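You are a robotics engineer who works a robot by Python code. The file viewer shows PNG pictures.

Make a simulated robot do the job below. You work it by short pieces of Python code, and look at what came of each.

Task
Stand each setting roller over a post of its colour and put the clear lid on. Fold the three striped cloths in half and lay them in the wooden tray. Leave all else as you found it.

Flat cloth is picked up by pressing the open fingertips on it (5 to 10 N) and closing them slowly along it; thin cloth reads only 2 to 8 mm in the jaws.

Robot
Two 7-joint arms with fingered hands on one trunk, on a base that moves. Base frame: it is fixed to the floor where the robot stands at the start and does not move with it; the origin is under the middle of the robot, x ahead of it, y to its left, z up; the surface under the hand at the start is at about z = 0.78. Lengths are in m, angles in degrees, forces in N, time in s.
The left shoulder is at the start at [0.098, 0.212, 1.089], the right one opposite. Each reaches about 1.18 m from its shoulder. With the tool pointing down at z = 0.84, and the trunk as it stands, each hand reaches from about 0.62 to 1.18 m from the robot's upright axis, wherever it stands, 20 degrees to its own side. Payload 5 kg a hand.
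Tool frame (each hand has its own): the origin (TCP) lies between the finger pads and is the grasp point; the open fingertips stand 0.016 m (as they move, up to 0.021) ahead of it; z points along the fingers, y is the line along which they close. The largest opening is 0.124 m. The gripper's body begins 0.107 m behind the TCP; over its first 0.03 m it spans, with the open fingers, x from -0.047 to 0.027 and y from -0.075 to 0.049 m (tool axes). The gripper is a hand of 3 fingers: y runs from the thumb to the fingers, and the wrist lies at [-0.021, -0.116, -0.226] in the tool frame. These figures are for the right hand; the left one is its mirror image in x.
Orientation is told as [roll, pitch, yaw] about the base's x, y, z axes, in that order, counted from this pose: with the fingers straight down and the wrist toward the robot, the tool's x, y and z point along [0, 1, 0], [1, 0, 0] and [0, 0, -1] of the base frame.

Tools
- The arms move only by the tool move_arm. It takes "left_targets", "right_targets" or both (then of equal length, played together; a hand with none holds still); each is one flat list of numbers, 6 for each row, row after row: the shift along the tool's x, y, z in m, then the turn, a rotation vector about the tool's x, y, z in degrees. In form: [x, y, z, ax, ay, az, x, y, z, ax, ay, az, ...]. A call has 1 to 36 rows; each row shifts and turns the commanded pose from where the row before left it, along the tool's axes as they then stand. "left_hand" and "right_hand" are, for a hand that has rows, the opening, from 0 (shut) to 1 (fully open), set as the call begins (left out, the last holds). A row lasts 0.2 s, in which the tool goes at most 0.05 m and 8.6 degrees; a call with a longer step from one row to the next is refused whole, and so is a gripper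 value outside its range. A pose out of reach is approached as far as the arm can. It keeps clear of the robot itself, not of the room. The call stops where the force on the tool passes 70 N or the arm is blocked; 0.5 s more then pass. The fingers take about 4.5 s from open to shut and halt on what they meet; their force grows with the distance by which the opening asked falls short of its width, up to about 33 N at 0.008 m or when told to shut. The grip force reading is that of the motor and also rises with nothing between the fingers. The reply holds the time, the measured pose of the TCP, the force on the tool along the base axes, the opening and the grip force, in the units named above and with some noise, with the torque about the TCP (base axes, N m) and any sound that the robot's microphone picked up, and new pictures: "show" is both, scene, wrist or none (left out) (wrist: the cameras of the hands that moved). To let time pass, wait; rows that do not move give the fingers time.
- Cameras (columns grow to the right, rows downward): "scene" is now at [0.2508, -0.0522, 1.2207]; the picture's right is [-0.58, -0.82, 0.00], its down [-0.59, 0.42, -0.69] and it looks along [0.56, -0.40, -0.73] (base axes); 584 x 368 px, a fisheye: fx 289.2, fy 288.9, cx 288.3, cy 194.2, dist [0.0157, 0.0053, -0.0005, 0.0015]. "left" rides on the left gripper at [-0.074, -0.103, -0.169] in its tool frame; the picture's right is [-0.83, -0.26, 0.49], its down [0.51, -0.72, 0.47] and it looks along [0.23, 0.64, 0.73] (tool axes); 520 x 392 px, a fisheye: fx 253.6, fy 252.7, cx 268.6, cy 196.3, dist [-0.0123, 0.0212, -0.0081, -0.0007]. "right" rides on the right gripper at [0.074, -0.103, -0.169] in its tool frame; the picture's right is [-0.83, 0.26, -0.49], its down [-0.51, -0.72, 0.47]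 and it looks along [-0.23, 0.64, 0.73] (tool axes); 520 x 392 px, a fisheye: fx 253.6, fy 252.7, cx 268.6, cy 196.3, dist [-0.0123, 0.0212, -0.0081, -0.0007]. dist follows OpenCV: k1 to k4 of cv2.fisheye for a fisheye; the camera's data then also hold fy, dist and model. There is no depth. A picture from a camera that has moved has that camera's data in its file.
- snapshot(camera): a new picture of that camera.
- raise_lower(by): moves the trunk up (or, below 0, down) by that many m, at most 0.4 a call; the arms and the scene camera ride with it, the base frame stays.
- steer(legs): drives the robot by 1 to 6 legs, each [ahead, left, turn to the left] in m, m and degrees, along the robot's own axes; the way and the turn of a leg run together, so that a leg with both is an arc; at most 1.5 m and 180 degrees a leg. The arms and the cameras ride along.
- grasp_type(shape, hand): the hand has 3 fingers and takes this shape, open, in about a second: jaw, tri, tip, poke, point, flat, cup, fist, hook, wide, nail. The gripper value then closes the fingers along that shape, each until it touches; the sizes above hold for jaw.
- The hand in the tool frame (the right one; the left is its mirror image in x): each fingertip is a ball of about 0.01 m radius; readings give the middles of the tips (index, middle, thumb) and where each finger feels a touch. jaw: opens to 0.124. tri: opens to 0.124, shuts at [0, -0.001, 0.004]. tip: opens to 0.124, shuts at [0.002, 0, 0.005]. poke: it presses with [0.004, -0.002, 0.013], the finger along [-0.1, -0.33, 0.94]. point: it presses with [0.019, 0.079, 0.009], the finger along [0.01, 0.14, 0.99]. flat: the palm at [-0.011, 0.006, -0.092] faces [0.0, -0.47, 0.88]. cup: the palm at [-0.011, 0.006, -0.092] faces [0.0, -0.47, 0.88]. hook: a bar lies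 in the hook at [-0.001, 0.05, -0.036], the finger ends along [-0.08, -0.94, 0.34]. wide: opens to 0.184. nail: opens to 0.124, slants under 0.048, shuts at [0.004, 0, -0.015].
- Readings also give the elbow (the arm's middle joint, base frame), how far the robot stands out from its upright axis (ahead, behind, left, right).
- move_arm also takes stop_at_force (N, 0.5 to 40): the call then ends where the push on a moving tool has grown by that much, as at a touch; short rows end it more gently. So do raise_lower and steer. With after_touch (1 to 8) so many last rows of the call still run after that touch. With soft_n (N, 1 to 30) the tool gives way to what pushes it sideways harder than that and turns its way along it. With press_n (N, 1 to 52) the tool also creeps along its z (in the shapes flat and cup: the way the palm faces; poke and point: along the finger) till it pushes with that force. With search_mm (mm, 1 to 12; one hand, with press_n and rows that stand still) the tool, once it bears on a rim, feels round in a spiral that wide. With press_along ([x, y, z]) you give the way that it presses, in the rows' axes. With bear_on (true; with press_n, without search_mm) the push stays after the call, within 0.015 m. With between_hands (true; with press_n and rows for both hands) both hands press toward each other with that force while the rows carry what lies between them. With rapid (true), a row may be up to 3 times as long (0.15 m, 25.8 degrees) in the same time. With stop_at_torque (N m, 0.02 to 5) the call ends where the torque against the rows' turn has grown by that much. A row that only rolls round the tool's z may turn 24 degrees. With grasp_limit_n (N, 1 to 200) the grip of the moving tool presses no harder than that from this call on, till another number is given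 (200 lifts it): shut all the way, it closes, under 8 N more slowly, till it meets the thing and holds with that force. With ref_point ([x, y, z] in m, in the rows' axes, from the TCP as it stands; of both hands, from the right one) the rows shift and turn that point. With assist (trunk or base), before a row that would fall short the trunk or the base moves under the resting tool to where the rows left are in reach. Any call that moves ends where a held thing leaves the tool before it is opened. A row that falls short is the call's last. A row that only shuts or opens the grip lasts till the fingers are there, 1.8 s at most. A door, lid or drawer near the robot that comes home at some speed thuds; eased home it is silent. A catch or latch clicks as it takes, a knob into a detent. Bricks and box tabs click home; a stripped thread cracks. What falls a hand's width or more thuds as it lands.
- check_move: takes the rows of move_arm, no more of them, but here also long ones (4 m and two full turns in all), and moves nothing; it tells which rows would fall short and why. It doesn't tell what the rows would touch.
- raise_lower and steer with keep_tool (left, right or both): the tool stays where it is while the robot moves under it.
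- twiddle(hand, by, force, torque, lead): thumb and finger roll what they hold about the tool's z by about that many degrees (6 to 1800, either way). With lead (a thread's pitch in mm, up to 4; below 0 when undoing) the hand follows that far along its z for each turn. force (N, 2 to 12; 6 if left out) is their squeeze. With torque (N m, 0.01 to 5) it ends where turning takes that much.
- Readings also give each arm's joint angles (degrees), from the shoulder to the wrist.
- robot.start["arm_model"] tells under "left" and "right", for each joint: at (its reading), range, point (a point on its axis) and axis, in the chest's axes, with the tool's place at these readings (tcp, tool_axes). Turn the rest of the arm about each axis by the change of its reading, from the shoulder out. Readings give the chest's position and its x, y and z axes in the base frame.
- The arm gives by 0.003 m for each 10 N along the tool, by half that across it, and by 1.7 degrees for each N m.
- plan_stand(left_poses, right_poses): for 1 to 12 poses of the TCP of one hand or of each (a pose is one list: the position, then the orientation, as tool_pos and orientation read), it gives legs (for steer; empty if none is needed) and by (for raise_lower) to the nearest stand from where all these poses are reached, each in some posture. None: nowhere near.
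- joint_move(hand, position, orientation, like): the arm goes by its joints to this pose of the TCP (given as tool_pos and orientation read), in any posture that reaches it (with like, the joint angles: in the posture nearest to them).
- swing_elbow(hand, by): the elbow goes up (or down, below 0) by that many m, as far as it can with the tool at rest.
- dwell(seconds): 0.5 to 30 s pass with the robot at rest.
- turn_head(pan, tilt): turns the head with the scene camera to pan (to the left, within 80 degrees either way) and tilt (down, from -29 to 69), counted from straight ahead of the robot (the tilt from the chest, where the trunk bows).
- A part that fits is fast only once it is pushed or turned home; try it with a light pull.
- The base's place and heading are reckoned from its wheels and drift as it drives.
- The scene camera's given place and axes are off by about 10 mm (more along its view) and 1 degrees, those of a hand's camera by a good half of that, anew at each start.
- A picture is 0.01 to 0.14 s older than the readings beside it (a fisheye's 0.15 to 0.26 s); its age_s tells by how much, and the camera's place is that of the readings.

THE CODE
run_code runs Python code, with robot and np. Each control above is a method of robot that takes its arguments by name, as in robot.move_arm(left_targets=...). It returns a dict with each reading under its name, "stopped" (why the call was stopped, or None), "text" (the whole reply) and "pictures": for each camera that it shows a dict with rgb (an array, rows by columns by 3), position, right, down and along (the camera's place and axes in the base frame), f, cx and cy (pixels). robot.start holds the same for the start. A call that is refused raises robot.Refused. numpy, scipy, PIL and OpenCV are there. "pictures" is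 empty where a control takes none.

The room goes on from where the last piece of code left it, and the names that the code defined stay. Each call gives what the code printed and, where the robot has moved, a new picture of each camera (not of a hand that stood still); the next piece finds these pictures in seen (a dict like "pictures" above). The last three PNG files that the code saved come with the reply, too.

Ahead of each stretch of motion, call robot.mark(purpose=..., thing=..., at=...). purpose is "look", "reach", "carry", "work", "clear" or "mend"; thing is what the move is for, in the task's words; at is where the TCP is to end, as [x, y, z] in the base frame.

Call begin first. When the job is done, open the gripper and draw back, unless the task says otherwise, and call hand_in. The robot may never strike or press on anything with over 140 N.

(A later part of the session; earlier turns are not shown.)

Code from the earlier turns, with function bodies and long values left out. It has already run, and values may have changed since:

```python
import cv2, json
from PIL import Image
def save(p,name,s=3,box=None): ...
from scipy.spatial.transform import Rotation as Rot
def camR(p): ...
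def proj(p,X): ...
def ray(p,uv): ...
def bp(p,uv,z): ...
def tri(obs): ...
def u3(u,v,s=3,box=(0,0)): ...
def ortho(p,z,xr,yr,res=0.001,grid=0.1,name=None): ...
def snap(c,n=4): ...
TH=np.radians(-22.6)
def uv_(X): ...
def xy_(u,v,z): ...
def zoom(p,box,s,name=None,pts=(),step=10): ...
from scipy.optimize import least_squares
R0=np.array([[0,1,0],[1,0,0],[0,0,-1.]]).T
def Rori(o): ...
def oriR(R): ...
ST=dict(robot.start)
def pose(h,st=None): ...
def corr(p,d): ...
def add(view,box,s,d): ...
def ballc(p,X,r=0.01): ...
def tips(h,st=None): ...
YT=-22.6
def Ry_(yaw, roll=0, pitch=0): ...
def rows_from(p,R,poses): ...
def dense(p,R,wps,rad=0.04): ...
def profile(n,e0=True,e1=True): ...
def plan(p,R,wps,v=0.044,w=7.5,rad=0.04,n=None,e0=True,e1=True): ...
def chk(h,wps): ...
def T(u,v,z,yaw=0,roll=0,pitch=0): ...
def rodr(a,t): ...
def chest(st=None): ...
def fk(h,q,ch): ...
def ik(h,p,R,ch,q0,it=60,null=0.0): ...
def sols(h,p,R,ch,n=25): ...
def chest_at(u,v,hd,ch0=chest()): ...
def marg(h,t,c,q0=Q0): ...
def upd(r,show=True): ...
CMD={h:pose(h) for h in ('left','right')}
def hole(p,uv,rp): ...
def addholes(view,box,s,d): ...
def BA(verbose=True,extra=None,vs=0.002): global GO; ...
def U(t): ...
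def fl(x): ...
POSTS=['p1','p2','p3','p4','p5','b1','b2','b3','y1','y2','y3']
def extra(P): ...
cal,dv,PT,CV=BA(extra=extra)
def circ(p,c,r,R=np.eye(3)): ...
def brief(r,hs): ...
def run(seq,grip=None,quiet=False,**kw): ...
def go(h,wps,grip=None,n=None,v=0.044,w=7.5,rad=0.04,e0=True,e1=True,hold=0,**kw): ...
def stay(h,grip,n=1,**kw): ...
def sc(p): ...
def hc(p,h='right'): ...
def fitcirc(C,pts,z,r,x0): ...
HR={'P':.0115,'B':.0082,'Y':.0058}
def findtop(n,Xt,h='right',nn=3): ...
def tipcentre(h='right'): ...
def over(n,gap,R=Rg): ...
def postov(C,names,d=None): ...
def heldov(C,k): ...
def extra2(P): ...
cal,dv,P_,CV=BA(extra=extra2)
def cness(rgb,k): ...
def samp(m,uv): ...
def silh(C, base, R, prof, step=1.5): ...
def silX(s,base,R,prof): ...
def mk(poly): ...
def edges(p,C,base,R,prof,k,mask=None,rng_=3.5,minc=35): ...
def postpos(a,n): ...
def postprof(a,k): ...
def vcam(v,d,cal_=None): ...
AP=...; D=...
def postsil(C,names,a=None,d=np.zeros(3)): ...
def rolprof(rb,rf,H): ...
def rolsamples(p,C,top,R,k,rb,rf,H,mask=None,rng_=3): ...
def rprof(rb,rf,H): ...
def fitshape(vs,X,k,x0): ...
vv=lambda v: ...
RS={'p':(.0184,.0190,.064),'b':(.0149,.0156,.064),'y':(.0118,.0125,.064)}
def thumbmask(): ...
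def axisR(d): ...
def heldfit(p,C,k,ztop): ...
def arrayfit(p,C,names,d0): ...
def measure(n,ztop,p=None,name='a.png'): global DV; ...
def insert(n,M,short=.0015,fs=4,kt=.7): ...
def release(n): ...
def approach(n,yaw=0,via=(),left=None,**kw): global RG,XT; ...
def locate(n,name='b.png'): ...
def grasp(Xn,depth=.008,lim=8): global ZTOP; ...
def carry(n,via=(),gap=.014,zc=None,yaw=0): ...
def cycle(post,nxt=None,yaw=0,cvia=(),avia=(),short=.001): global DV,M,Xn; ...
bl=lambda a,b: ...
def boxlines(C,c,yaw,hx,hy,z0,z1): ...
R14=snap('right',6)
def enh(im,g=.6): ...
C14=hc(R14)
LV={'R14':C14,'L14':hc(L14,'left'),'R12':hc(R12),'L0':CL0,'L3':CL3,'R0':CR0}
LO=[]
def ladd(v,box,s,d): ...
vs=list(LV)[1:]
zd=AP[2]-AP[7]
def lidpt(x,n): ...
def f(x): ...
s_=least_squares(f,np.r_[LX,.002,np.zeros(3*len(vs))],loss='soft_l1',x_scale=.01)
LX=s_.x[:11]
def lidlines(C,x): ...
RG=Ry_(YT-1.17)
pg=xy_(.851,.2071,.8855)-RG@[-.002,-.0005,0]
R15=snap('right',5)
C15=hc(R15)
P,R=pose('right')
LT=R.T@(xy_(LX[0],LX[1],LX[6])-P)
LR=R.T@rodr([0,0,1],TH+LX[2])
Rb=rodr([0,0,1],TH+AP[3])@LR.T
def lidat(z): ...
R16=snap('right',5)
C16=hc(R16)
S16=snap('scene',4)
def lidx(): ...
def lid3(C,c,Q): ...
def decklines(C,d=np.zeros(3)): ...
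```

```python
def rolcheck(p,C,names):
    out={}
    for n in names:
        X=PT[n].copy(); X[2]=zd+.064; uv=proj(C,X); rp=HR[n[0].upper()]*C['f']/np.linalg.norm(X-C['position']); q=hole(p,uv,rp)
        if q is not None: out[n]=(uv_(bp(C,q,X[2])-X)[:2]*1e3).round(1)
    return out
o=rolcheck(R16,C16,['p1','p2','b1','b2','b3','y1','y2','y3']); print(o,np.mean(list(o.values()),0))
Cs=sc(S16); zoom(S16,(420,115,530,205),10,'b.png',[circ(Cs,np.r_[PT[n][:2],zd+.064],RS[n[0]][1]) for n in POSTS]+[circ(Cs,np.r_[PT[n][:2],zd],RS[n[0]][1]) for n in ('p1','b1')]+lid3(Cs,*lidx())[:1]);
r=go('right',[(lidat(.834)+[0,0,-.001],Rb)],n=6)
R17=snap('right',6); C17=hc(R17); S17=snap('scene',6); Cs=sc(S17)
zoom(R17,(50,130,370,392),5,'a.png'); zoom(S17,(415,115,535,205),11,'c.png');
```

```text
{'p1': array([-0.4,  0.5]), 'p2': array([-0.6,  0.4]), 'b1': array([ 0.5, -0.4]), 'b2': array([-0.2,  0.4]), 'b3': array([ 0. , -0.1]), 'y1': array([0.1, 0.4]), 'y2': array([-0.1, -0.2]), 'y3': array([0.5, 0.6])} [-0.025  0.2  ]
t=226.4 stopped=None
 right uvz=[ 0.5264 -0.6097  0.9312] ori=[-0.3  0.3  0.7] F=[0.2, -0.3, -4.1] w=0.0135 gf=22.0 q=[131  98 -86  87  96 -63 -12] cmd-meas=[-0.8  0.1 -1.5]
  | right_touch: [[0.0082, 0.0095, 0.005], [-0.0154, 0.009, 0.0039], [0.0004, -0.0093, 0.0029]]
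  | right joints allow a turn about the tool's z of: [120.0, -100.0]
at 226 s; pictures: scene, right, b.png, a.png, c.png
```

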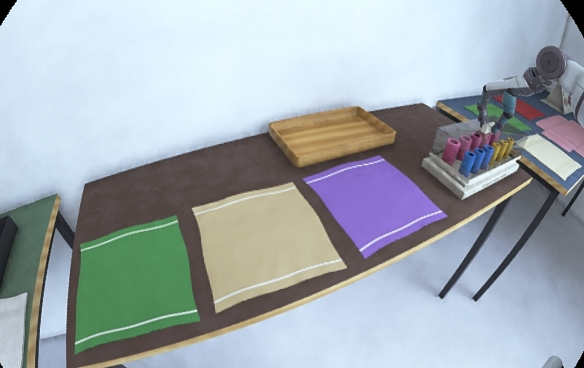

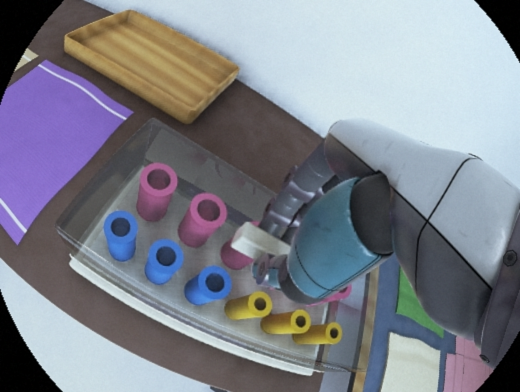

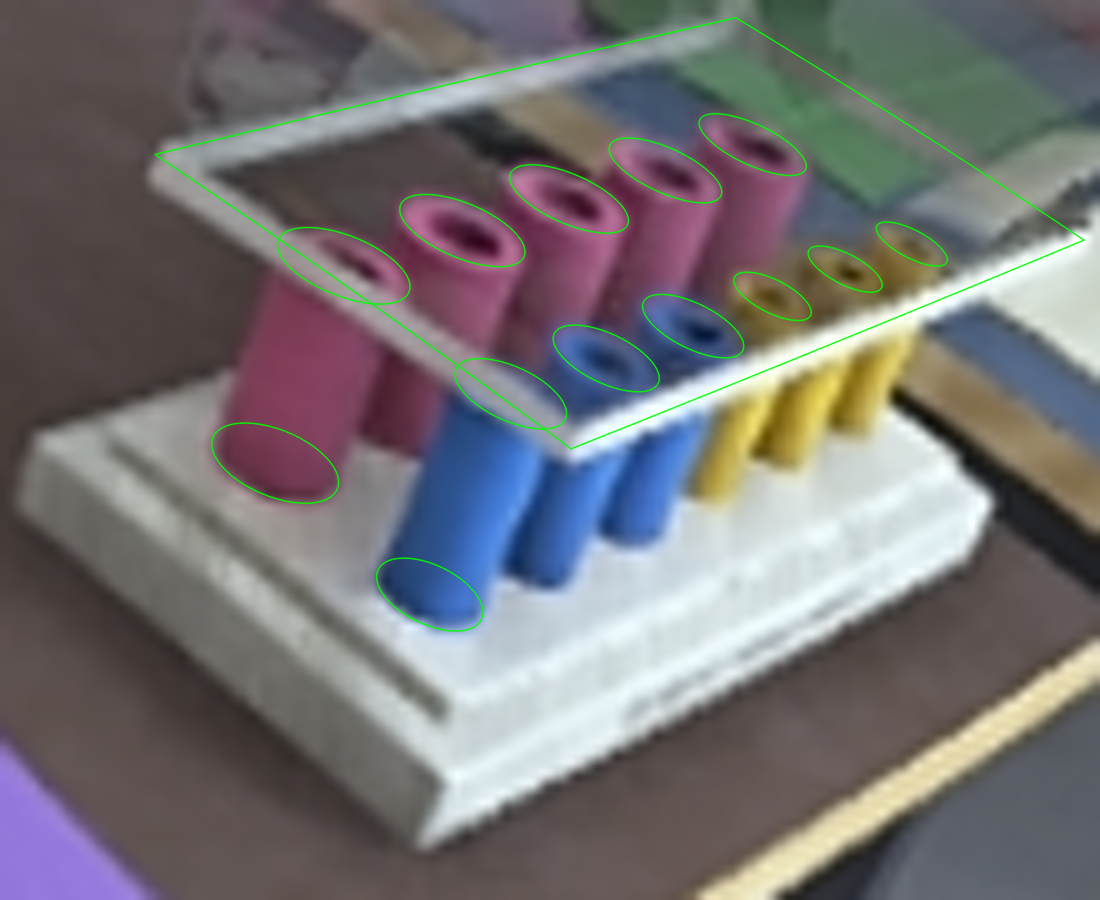

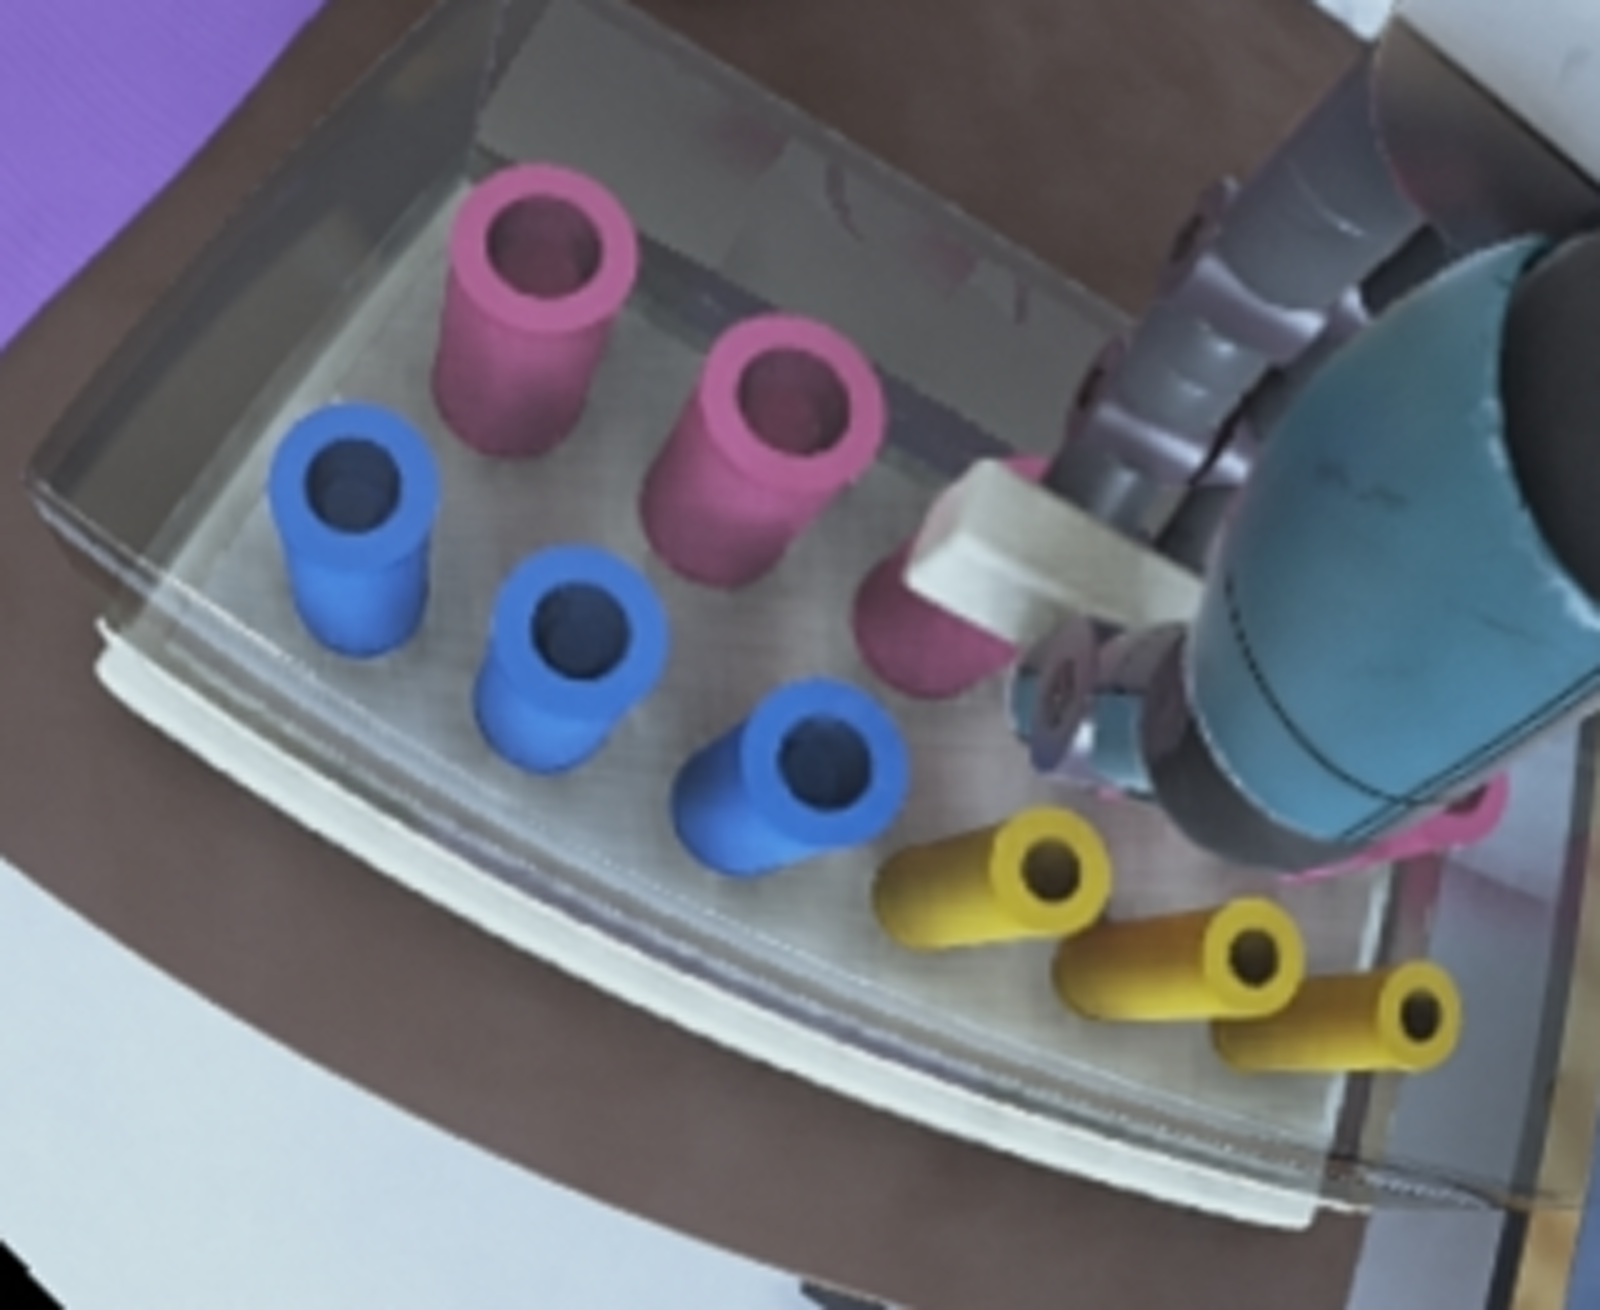

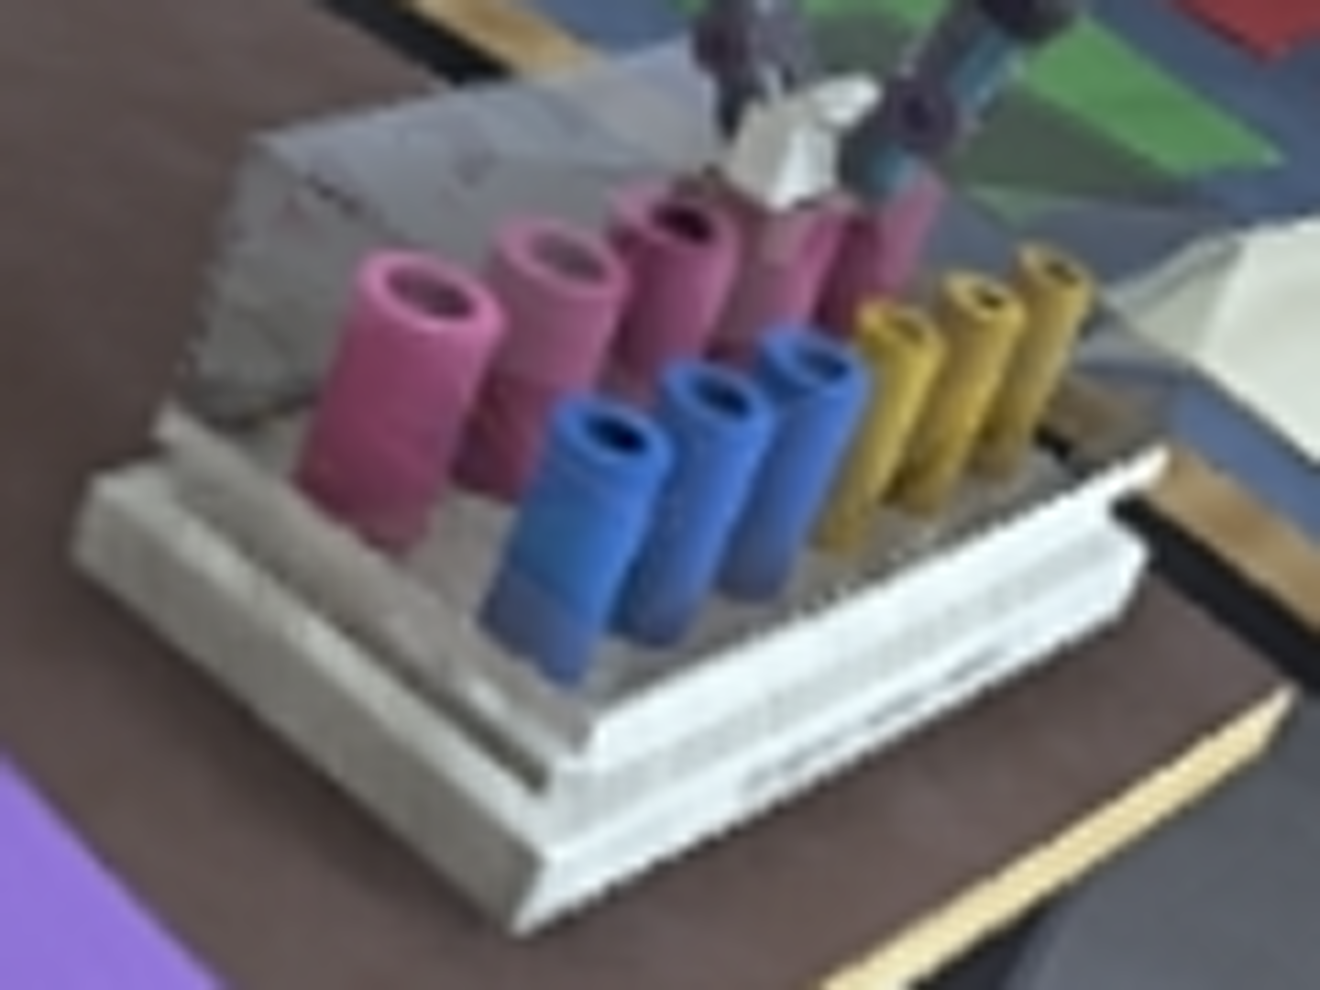

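```python
P17,R17_=pose('right'); c,Q=lidx(); o=lid3(C17,c,Q)
bx=[(50,220,95,270),(130,110,175,160),(300,345,345,392)]
rows=[]
for p in (R15,R16,R17):
    rows.append(np.hstack([cv2.resize(enh(zoom(p,b,9,pts=[o[0],o[1]]),.8),(405,450)) for b in bx]))
Image.fromarray(np.vstack(rows)).save('a.png')
```

```text
at 226 s; pictures: a.png
```

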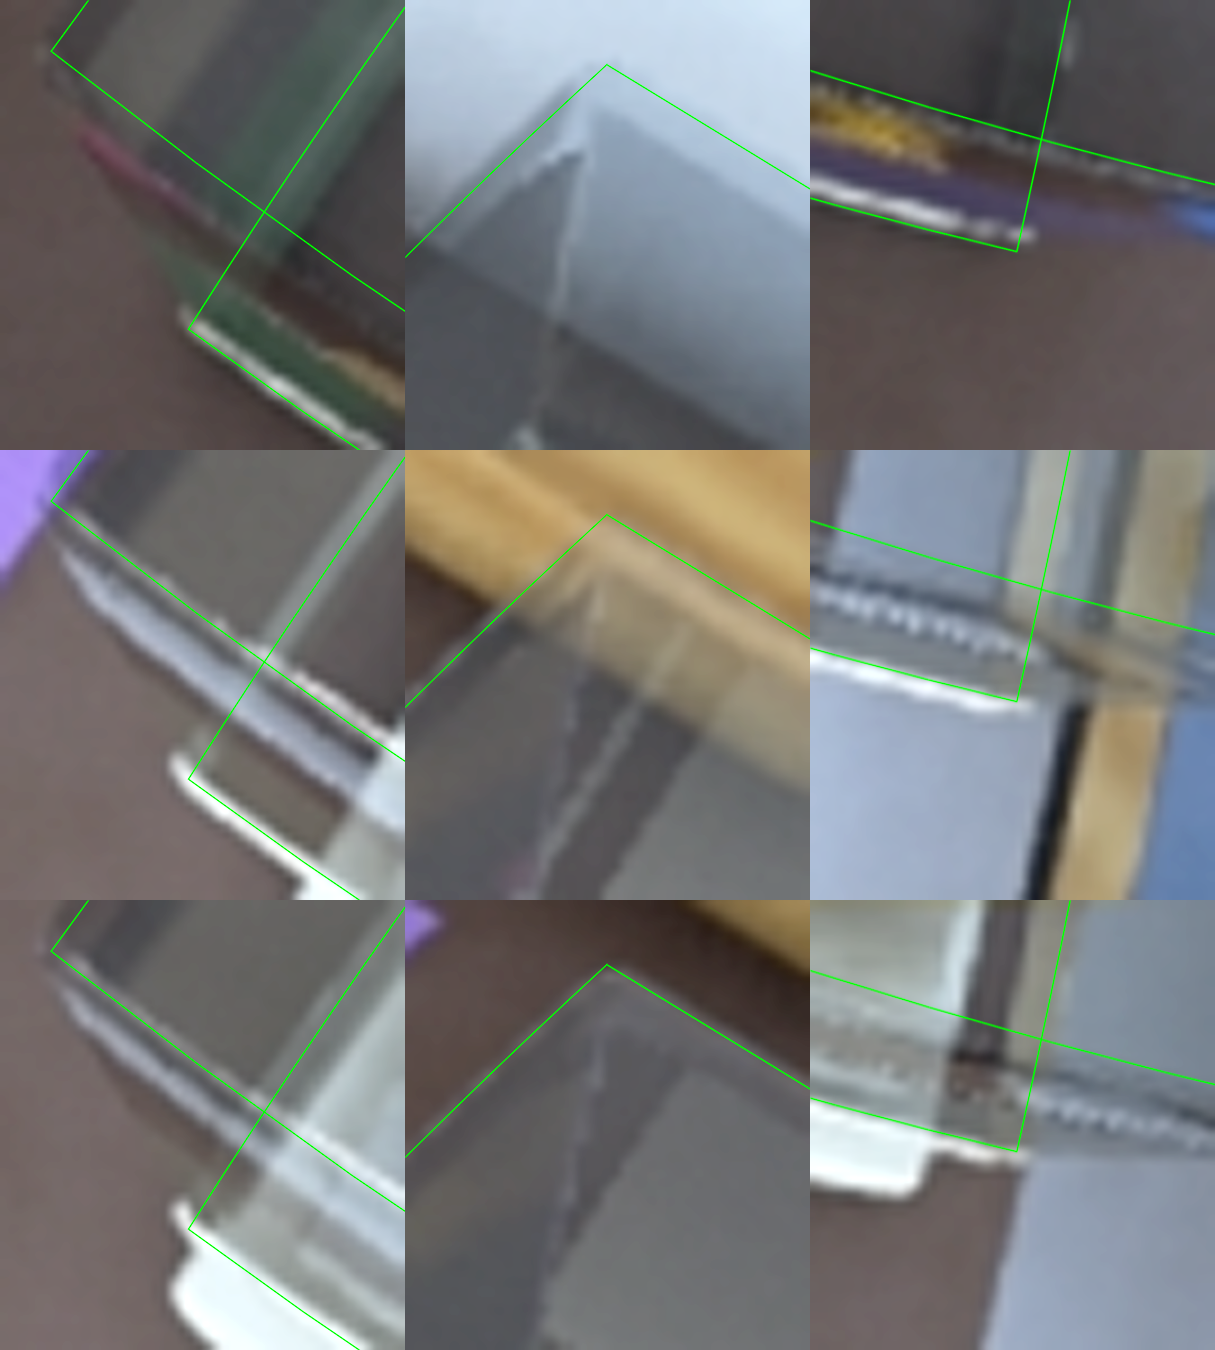

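```python
P,R=pose('right')
# lid as now seen: turned 0.8 deg about the handle's long axis and -0.15 deg in yaw
vax=xy_(0,1,0); G=rodr([0,0,1],np.radians(-.15))@rodr(vax,np.radians(.8))
c,Q=lidx(); c2=P+G@(c-P); Q2=G@Q; print('rim centre',uv_(c2).round(4),'was',uv_(c).round(4),Rot.from_matrix(rodr([0,0,1],-TH)@Q2).as_euler('xyz',degrees=True).round(2))
Qd=rodr([0,0,1],TH+np.radians(.38)); W=Qd@Q2.T
Rn=W@CMD['right'][1]; off=CMD['right'][0]-P; pt=lambda z:xy_(.5254,-.6113,z+.0037)-W@(c2-P)+off
w1=pt(.826); pe=pt(.803)
ps=plan(*CMD['right'],[(w1,Rn)],n=3,e1=False)+plan(w1,Rn,[(pe,Rn)],v=.003,e0=False)
r=run({'right':ps},stop_at_force=7)
P1_,R1_=pose('right'); print('rim bottom z',(P1_+R1_@R.T@(c2-P))[2]-.0037, ST['right_torque'])
R18=snap('right',4); S18=snap('scene',5)
zoom(R18,(50,130,370,392),4,'a.png'); zoom(S18,(415,115,535,205),11,'c.png');
```

```text
rim centre [ 0.5241 -0.6115  0.8345] was [ 0.5255 -0.6115  0.8345] [-0.19  1.1   0.38]
t=229.0 stopped=stopped in row 11 (right hand): the force on the tool changed by as much as was asked; the commanded pose now lies on the row's line, as far along as the tool got
 right uvz=[ 0.5255 -0.61    0.9132] ori=[-0.2 -1.   0.7] F=[0.1, -1.8, -2.4] w=0.0140 gf=22.4 q=[134  99 -90  88  96 -60 -13] cmd-meas=[0. 0. 0.]
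  | right_touch: [[0.0087, 0.0091, 0.0049], [-0.0162, 0.0081, 0.0042], [0.0002, -0.0097, 0.0032]]
  | right joints allow a turn about the tool's z of: [120.0, -100.0]
  | stopped in row 11 (right hand): the force on the tool changed by as much as was asked; the commanded pose now lies on the row's line, as far along as the tool got
rim bottom z 0.8128189999299058 [0.04, -0.05, 0.01]
at 229 s; pictures: scene, right, a.png, c.png
```

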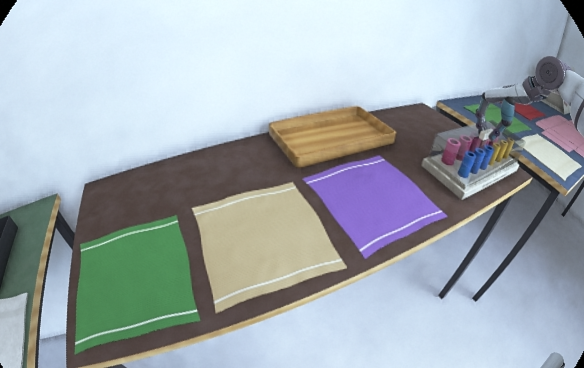

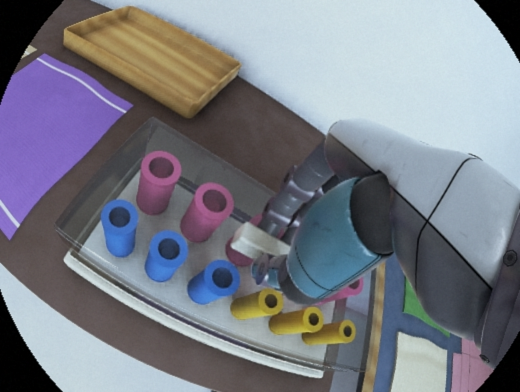

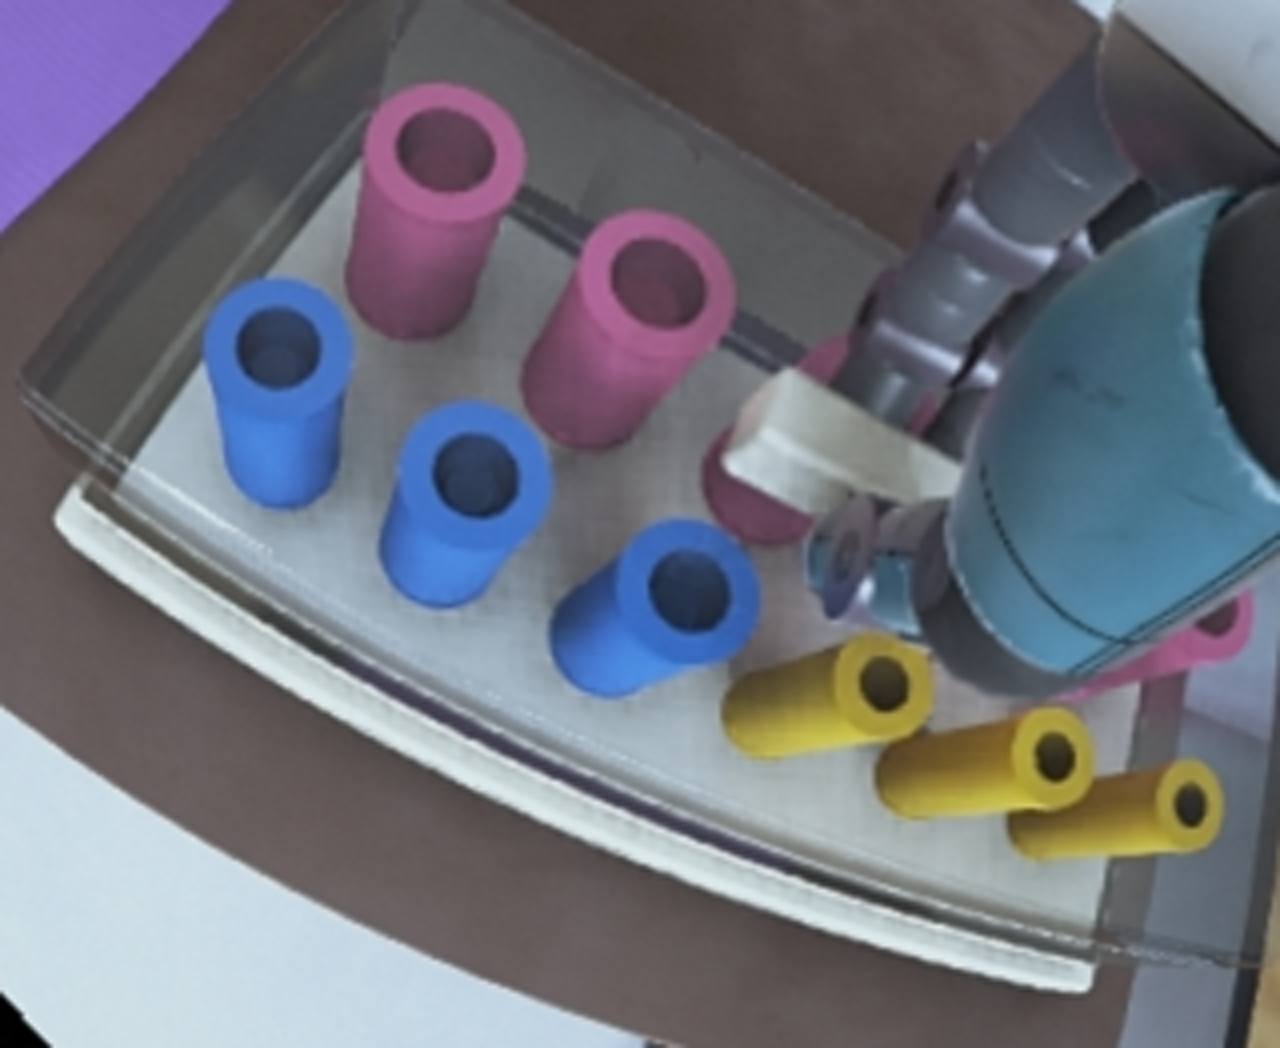

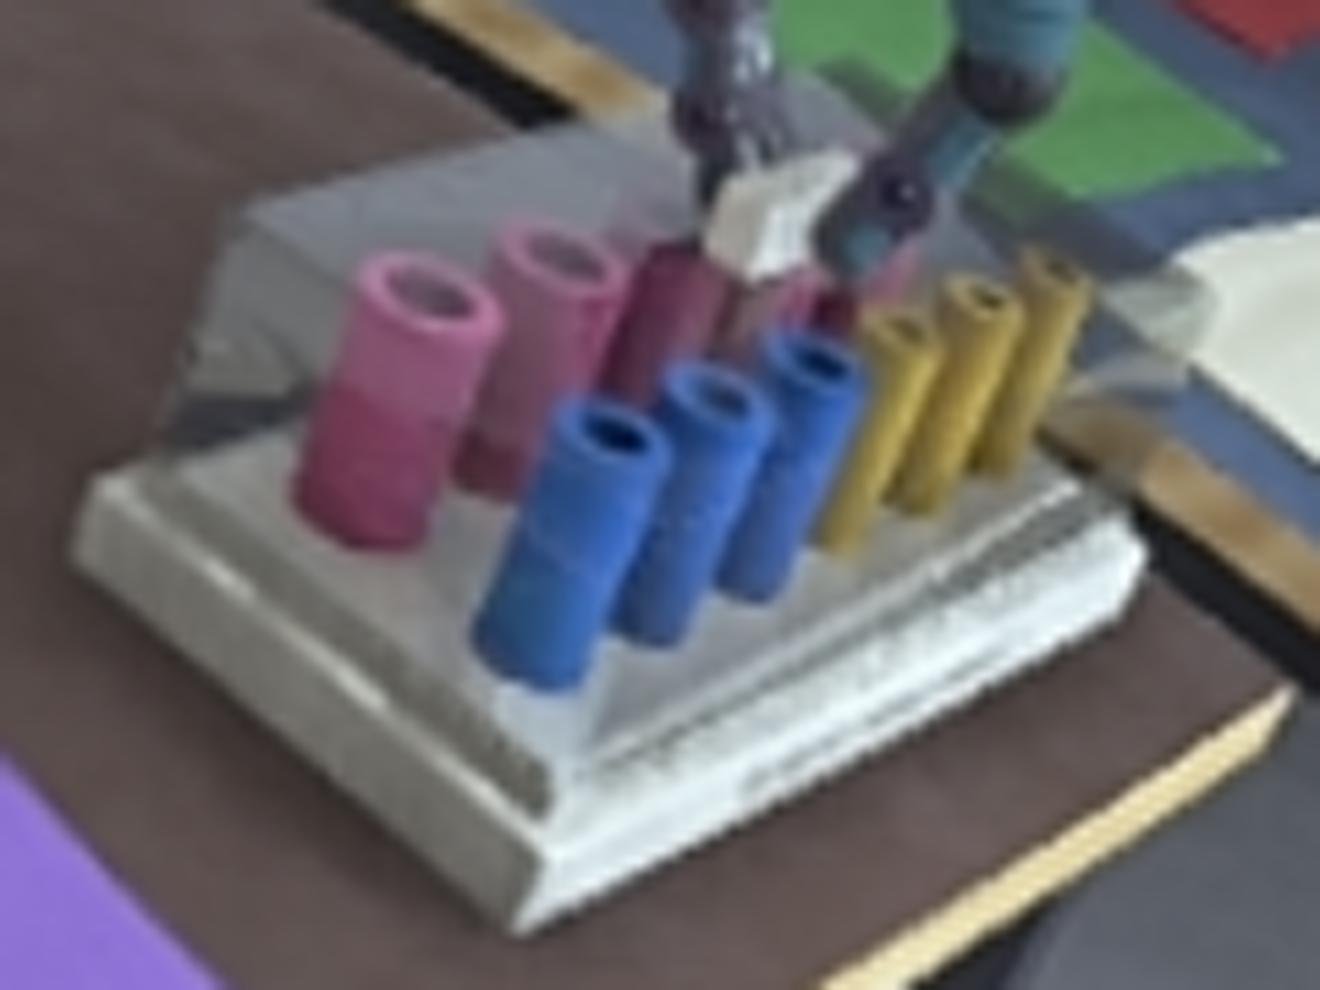

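```python
robot.mark(purpose='work',thing='press the clear lid home',at=fl(pose('right')[0]))
z0=pose('right')[0][2]
r=run({'right':[CMD['right']]*6},press_n=14)
print('sank mm',round((z0-pose('right')[0][2])*1e3,1),ST['right_torque'])
R19=snap('right',4); S19=snap('scene',5)
zoom(S19,(415,115,535,205),11,'c.png'); zoom(R19,(50,130,370,392),4,'a.png');
```

```text
t=230.3 stopped=None
 right uvz=[ 0.5251 -0.6097  0.9129] ori=[-0.1 -1.1  0.4] F=[0.0, -6.5, 10.5] w=0.0140 gf=22.0 q=[133  99 -90  88  96 -59 -13] cmd-meas=[0. 0. 0.]
  | left_mean force: [0.0, -0.18, -0.21]
  | right_mean force: [0.14, -5.28, 7.38]
  | right_touch: [[0.0096, 0.0106, 0.0068], [-0.0156, 0.0076, 0.0041], [0.0008, -0.0112, 0.0049]]
  | right joints allow a turn about the tool's z of: [120.0, -140.0]
sank mm 0.3 [0.05, -0.03, -0.01]
at 230 s; pictures: scene, c.png, a.png
```

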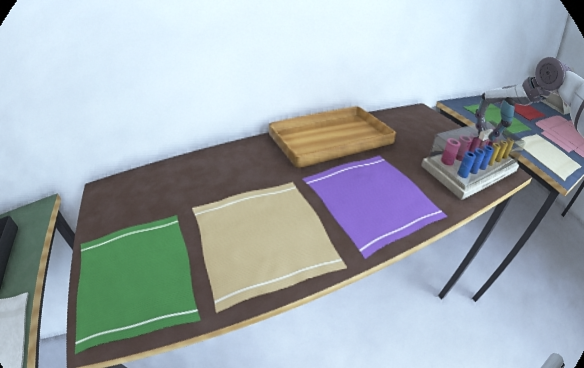

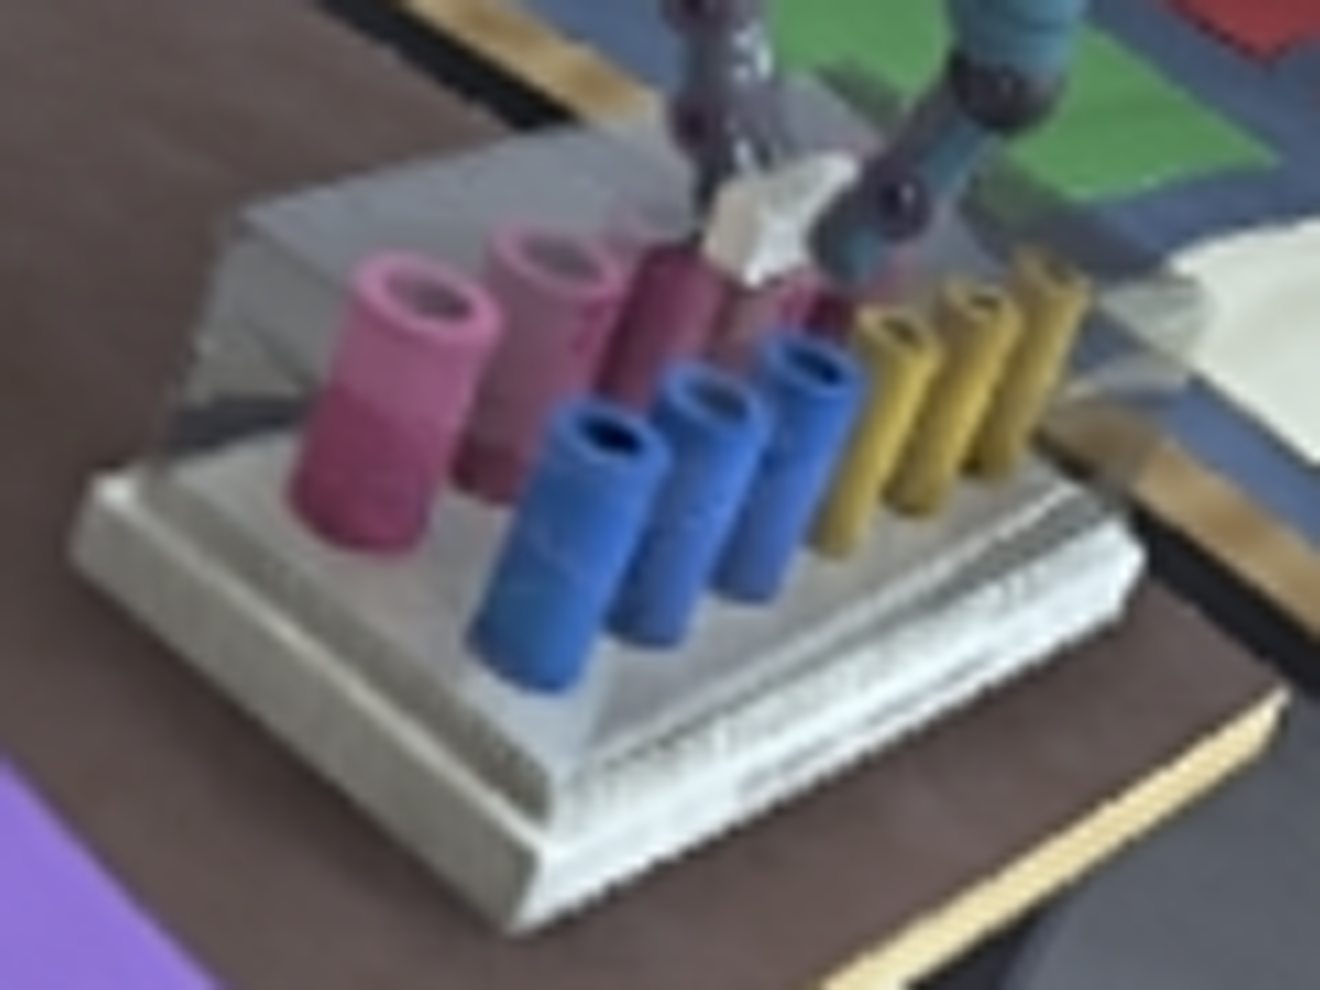

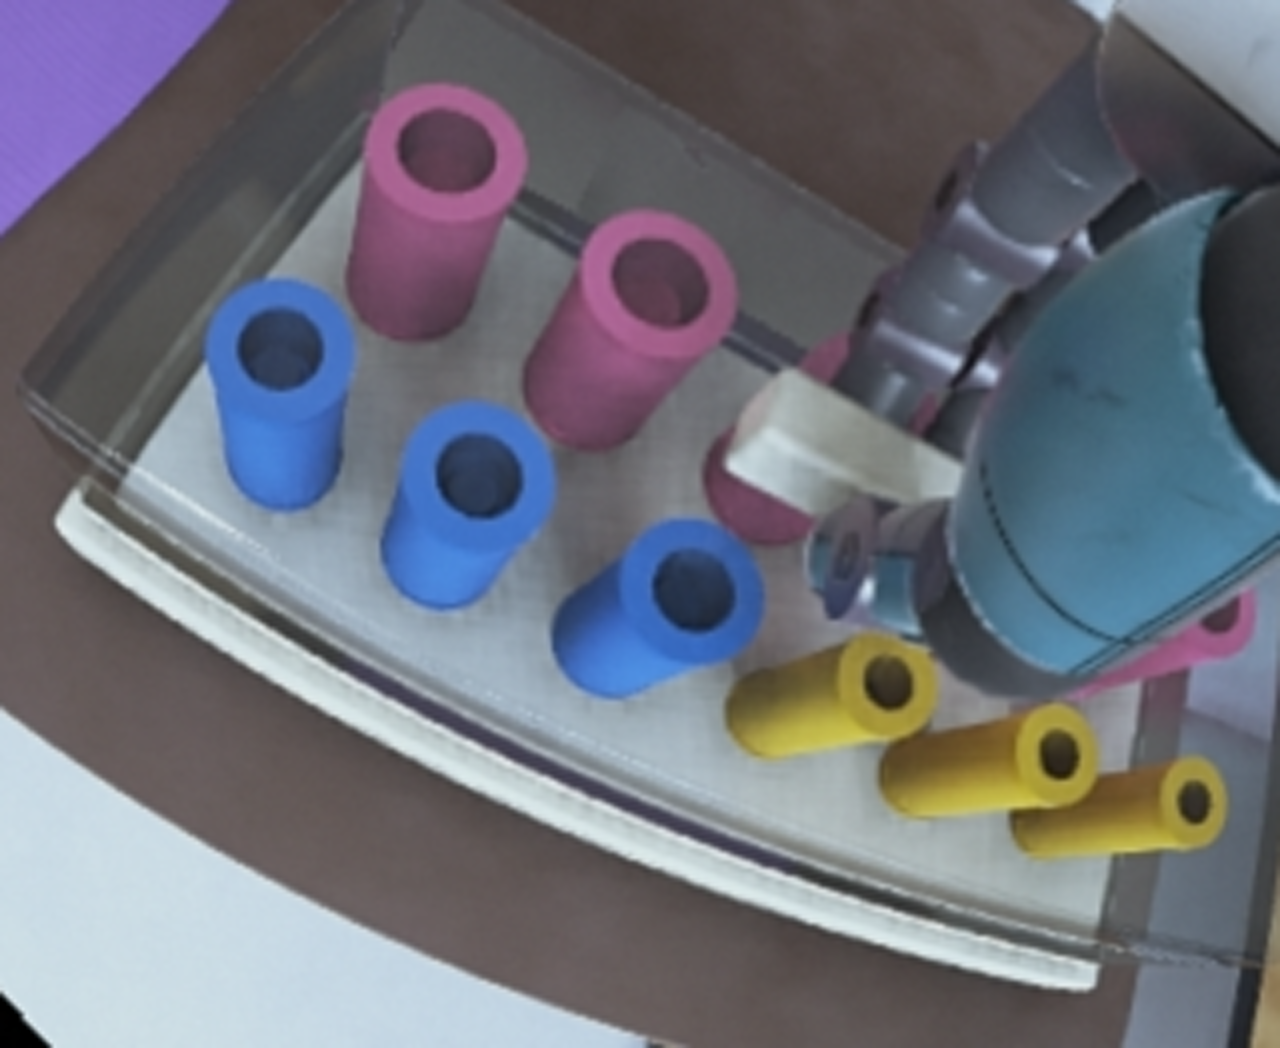

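```python
ob=[(vcam('R10',D['R10']),u3(293,45,6,(120,160))),(vcam('R7',D['R7']),u3(420,243,5,(110,240))),(vcam('R9',D['R9']),u3(92,67,5,(160,240))),(CV['S0'],u3(332,462,10,(430,130)))]
X,e=tri(ob); print('ledge far-left',uv_(X).round(4),e)
ob=[(vcam('R10',D['R10']),u3(322,92,6,(120,160))),(vcam('R7',D['R7']),u3(466,338,5,(110,240))),(vcam('R9',D['R9']),u3(143,168,5,(160,240))),(CV['S0'],u3(415,468,10,(430,130)))]
X,e=tri(ob); print('deck far-left',uv_(X).round(4),e)
C=CV['S0']; 
for z in (.808,.812,.816): print(z,'step foot',uv_(bp(C,u3(727,900,10,(430,130)),z)).round(4),'deck corner',uv_(bp(C,u3(738,880,10,(430,130)),zd)).round(4),'ledge corner',uv_(bp(C,u3(712,965,10,(430,130)),z)).round(4),'foot',uv_(bp(C,u3(670,1040,10,(430,130)),.783)).round(4))
```

```text
ledge far-left [ 0.6041 -0.4475  0.8116] [array([-0. ,  0.1]), array([-0.1,  0.5]), array([0. , 0.2]), array([-0.2, -0.2])]
deck far-left [ 0.5907 -0.4611  0.8196] [array([-0.6,  0.4]), array([ 0.8, -0. ]), array([-0. ,  0.5]), array([-0.2, -0.3])]
0.808 step foot [ 0.4609 -0.467   0.808 ] deck corner [ 0.4576 -0.457   0.8219] ledge corner [ 0.4474 -0.4493  0.808 ] foot [ 0.4454 -0.4519  0.783 ]
0.812 step foot [ 0.4589 -0.462   0.812 ] deck corner [ 0.4576 -0.457   0.8219] ledge corner [ 0.4455 -0.4445  0.812 ] foot [ 0.4454 -0.4519  0.783 ]
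0.816 step foot [ 0.4569 -0.4571  0.816 ] deck corner [ 0.4576 -0.457   0.8219] ledge corner [ 0.4436 -0.4397  0.816 ] foot [ 0.4454 -0.4519  0.783 ]
at 230 s; pictures: none, as the robot has not moved
```

```python
P,R=pose('right'); CMD['right']=(P,R)
robot.mark(purpose='clear',thing='clear lid',at=fl(P+[0,0,.07]))
stay('right',.032/.124,quiet=True,grasp_limit_n=200)
r=go('right',[(P+[0,0,.07],Ry_(YT))],grip=.05/.124)
R20=snap('right',4); S20=snap('scene',5); Cs=sc(S20)
zoom(R20,(60,140,370,392),4,'a.png')
def orthoT(C,z,ur,vr,res=.001,grid=.05,name=None,marks=()):
    us=np.arange(ur[1],ur[0],-res); vs_=np.arange(vr[1],vr[0],-res); Uu,Vv=np.meshgrid(us,vs_,indexing='ij')
    X=np.stack([np.cos(TH)*Uu-np.sin(TH)*Vv,np.sin(TH)*Uu+np.cos(TH)*Vv,np.full_like(Uu,z)],-1)
    uv=proj(C,X).astype(np.float32); im=cv2.remap(C['rgb'],uv[...,0],uv[...,1],cv2.INTER_CUBIC)
    if grid:
        for x in np.arange(np.ceil(ur[0]/grid)*grid,ur[1],grid):
            r=int(round((ur[1]-x)/res)); cv2.putText(im,'%.2f'%x,(2,r-2),0,0.4,(255,0,0),1)
            for y in np.arange(np.ceil(vr[0]/grid)*grid,vr[1],grid):
                c=int(round((vr[1]-y)/res)); cv2.drawMarker(im,(c,r),(255,255,0),cv2.MARKER_CROSS,5,1)
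        for y in np.arange(np.ceil(vr[0]/grid)*grid,vr[1],grid): cv2.putText(im,'%.2f'%y,(int(round((vr[1]-y)/res))-14,12),0,0.4,(255,0,0),1)
    for m in marks: cv2.circle(im,(int(round((vr[1]-m[1])/res)),int(round((ur[1]-m[0])/res))),4,(255,0,0),1)
    if name: Image.fromarray(im).save(name)
    return im
orthoT(Cs,.785,(.37,.97),(-.55,.5),res=.0007,name='b.png')
# tray rim corners
Cr=hc(R14); C4=vcam('R4',D['R4']); C3=vcam('R3',D['R3'])
for n,o in dict(FL=[(C4,u3(221,372)),(CV['S0'],u3(795,515,8,(220,90))),(CV['R0'],u3(436,497))],BL=[(C4,u3(449,201)),(CV['R0'],u3(692,379)),(C3,u3(615,163))],BR=[(C4,u3(880,465)),(C3,u3(930,360)),(CV['S0'],u3(1203,307))],FR=[(C4,u3(790,725)),(CV['S0'],u3(1313,422)),(CV['S3'],u3(1188,402))]).items():
    X,e=tri(o); print(n,uv_(X).round(3),e)
```

```text
t=235.0 stopped=None
 right uvz=[ 0.5261 -0.6089  0.9751] ori=[0.1 0.4 0. ] F=[-0.1, -0.5, -0.3] w=0.0498 gf=0.0 q=[134  97 -83  86  95 -69 -11] cmd-meas=[0. 0. 0.]
  | right joints allow a turn about the tool's z of: [110.0, -90.0]
FL [ 0.735 -0.121  0.824] [array([-0.7,  0. ]), array([-0.1, -0.1]), array([0.7, 0.4])]
BL [ 0.927 -0.124  0.827] [array([-0.7,  0.5]), array([0.9, 0.2]), array([-0.2, -0.3])]
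BR [ 0.935 -0.454  0.823] [array([-0.1, -0.2]), array([ 0.1, -0. ]), array([0. , 0.1])]
FR [ 0.736 -0.456  0.817] [array([0.2, 1.3]), array([-0.5,  0.1]), array([-0.1, -0.5])]
at 235 s; pictures: scene, right, a.png, b.png
```

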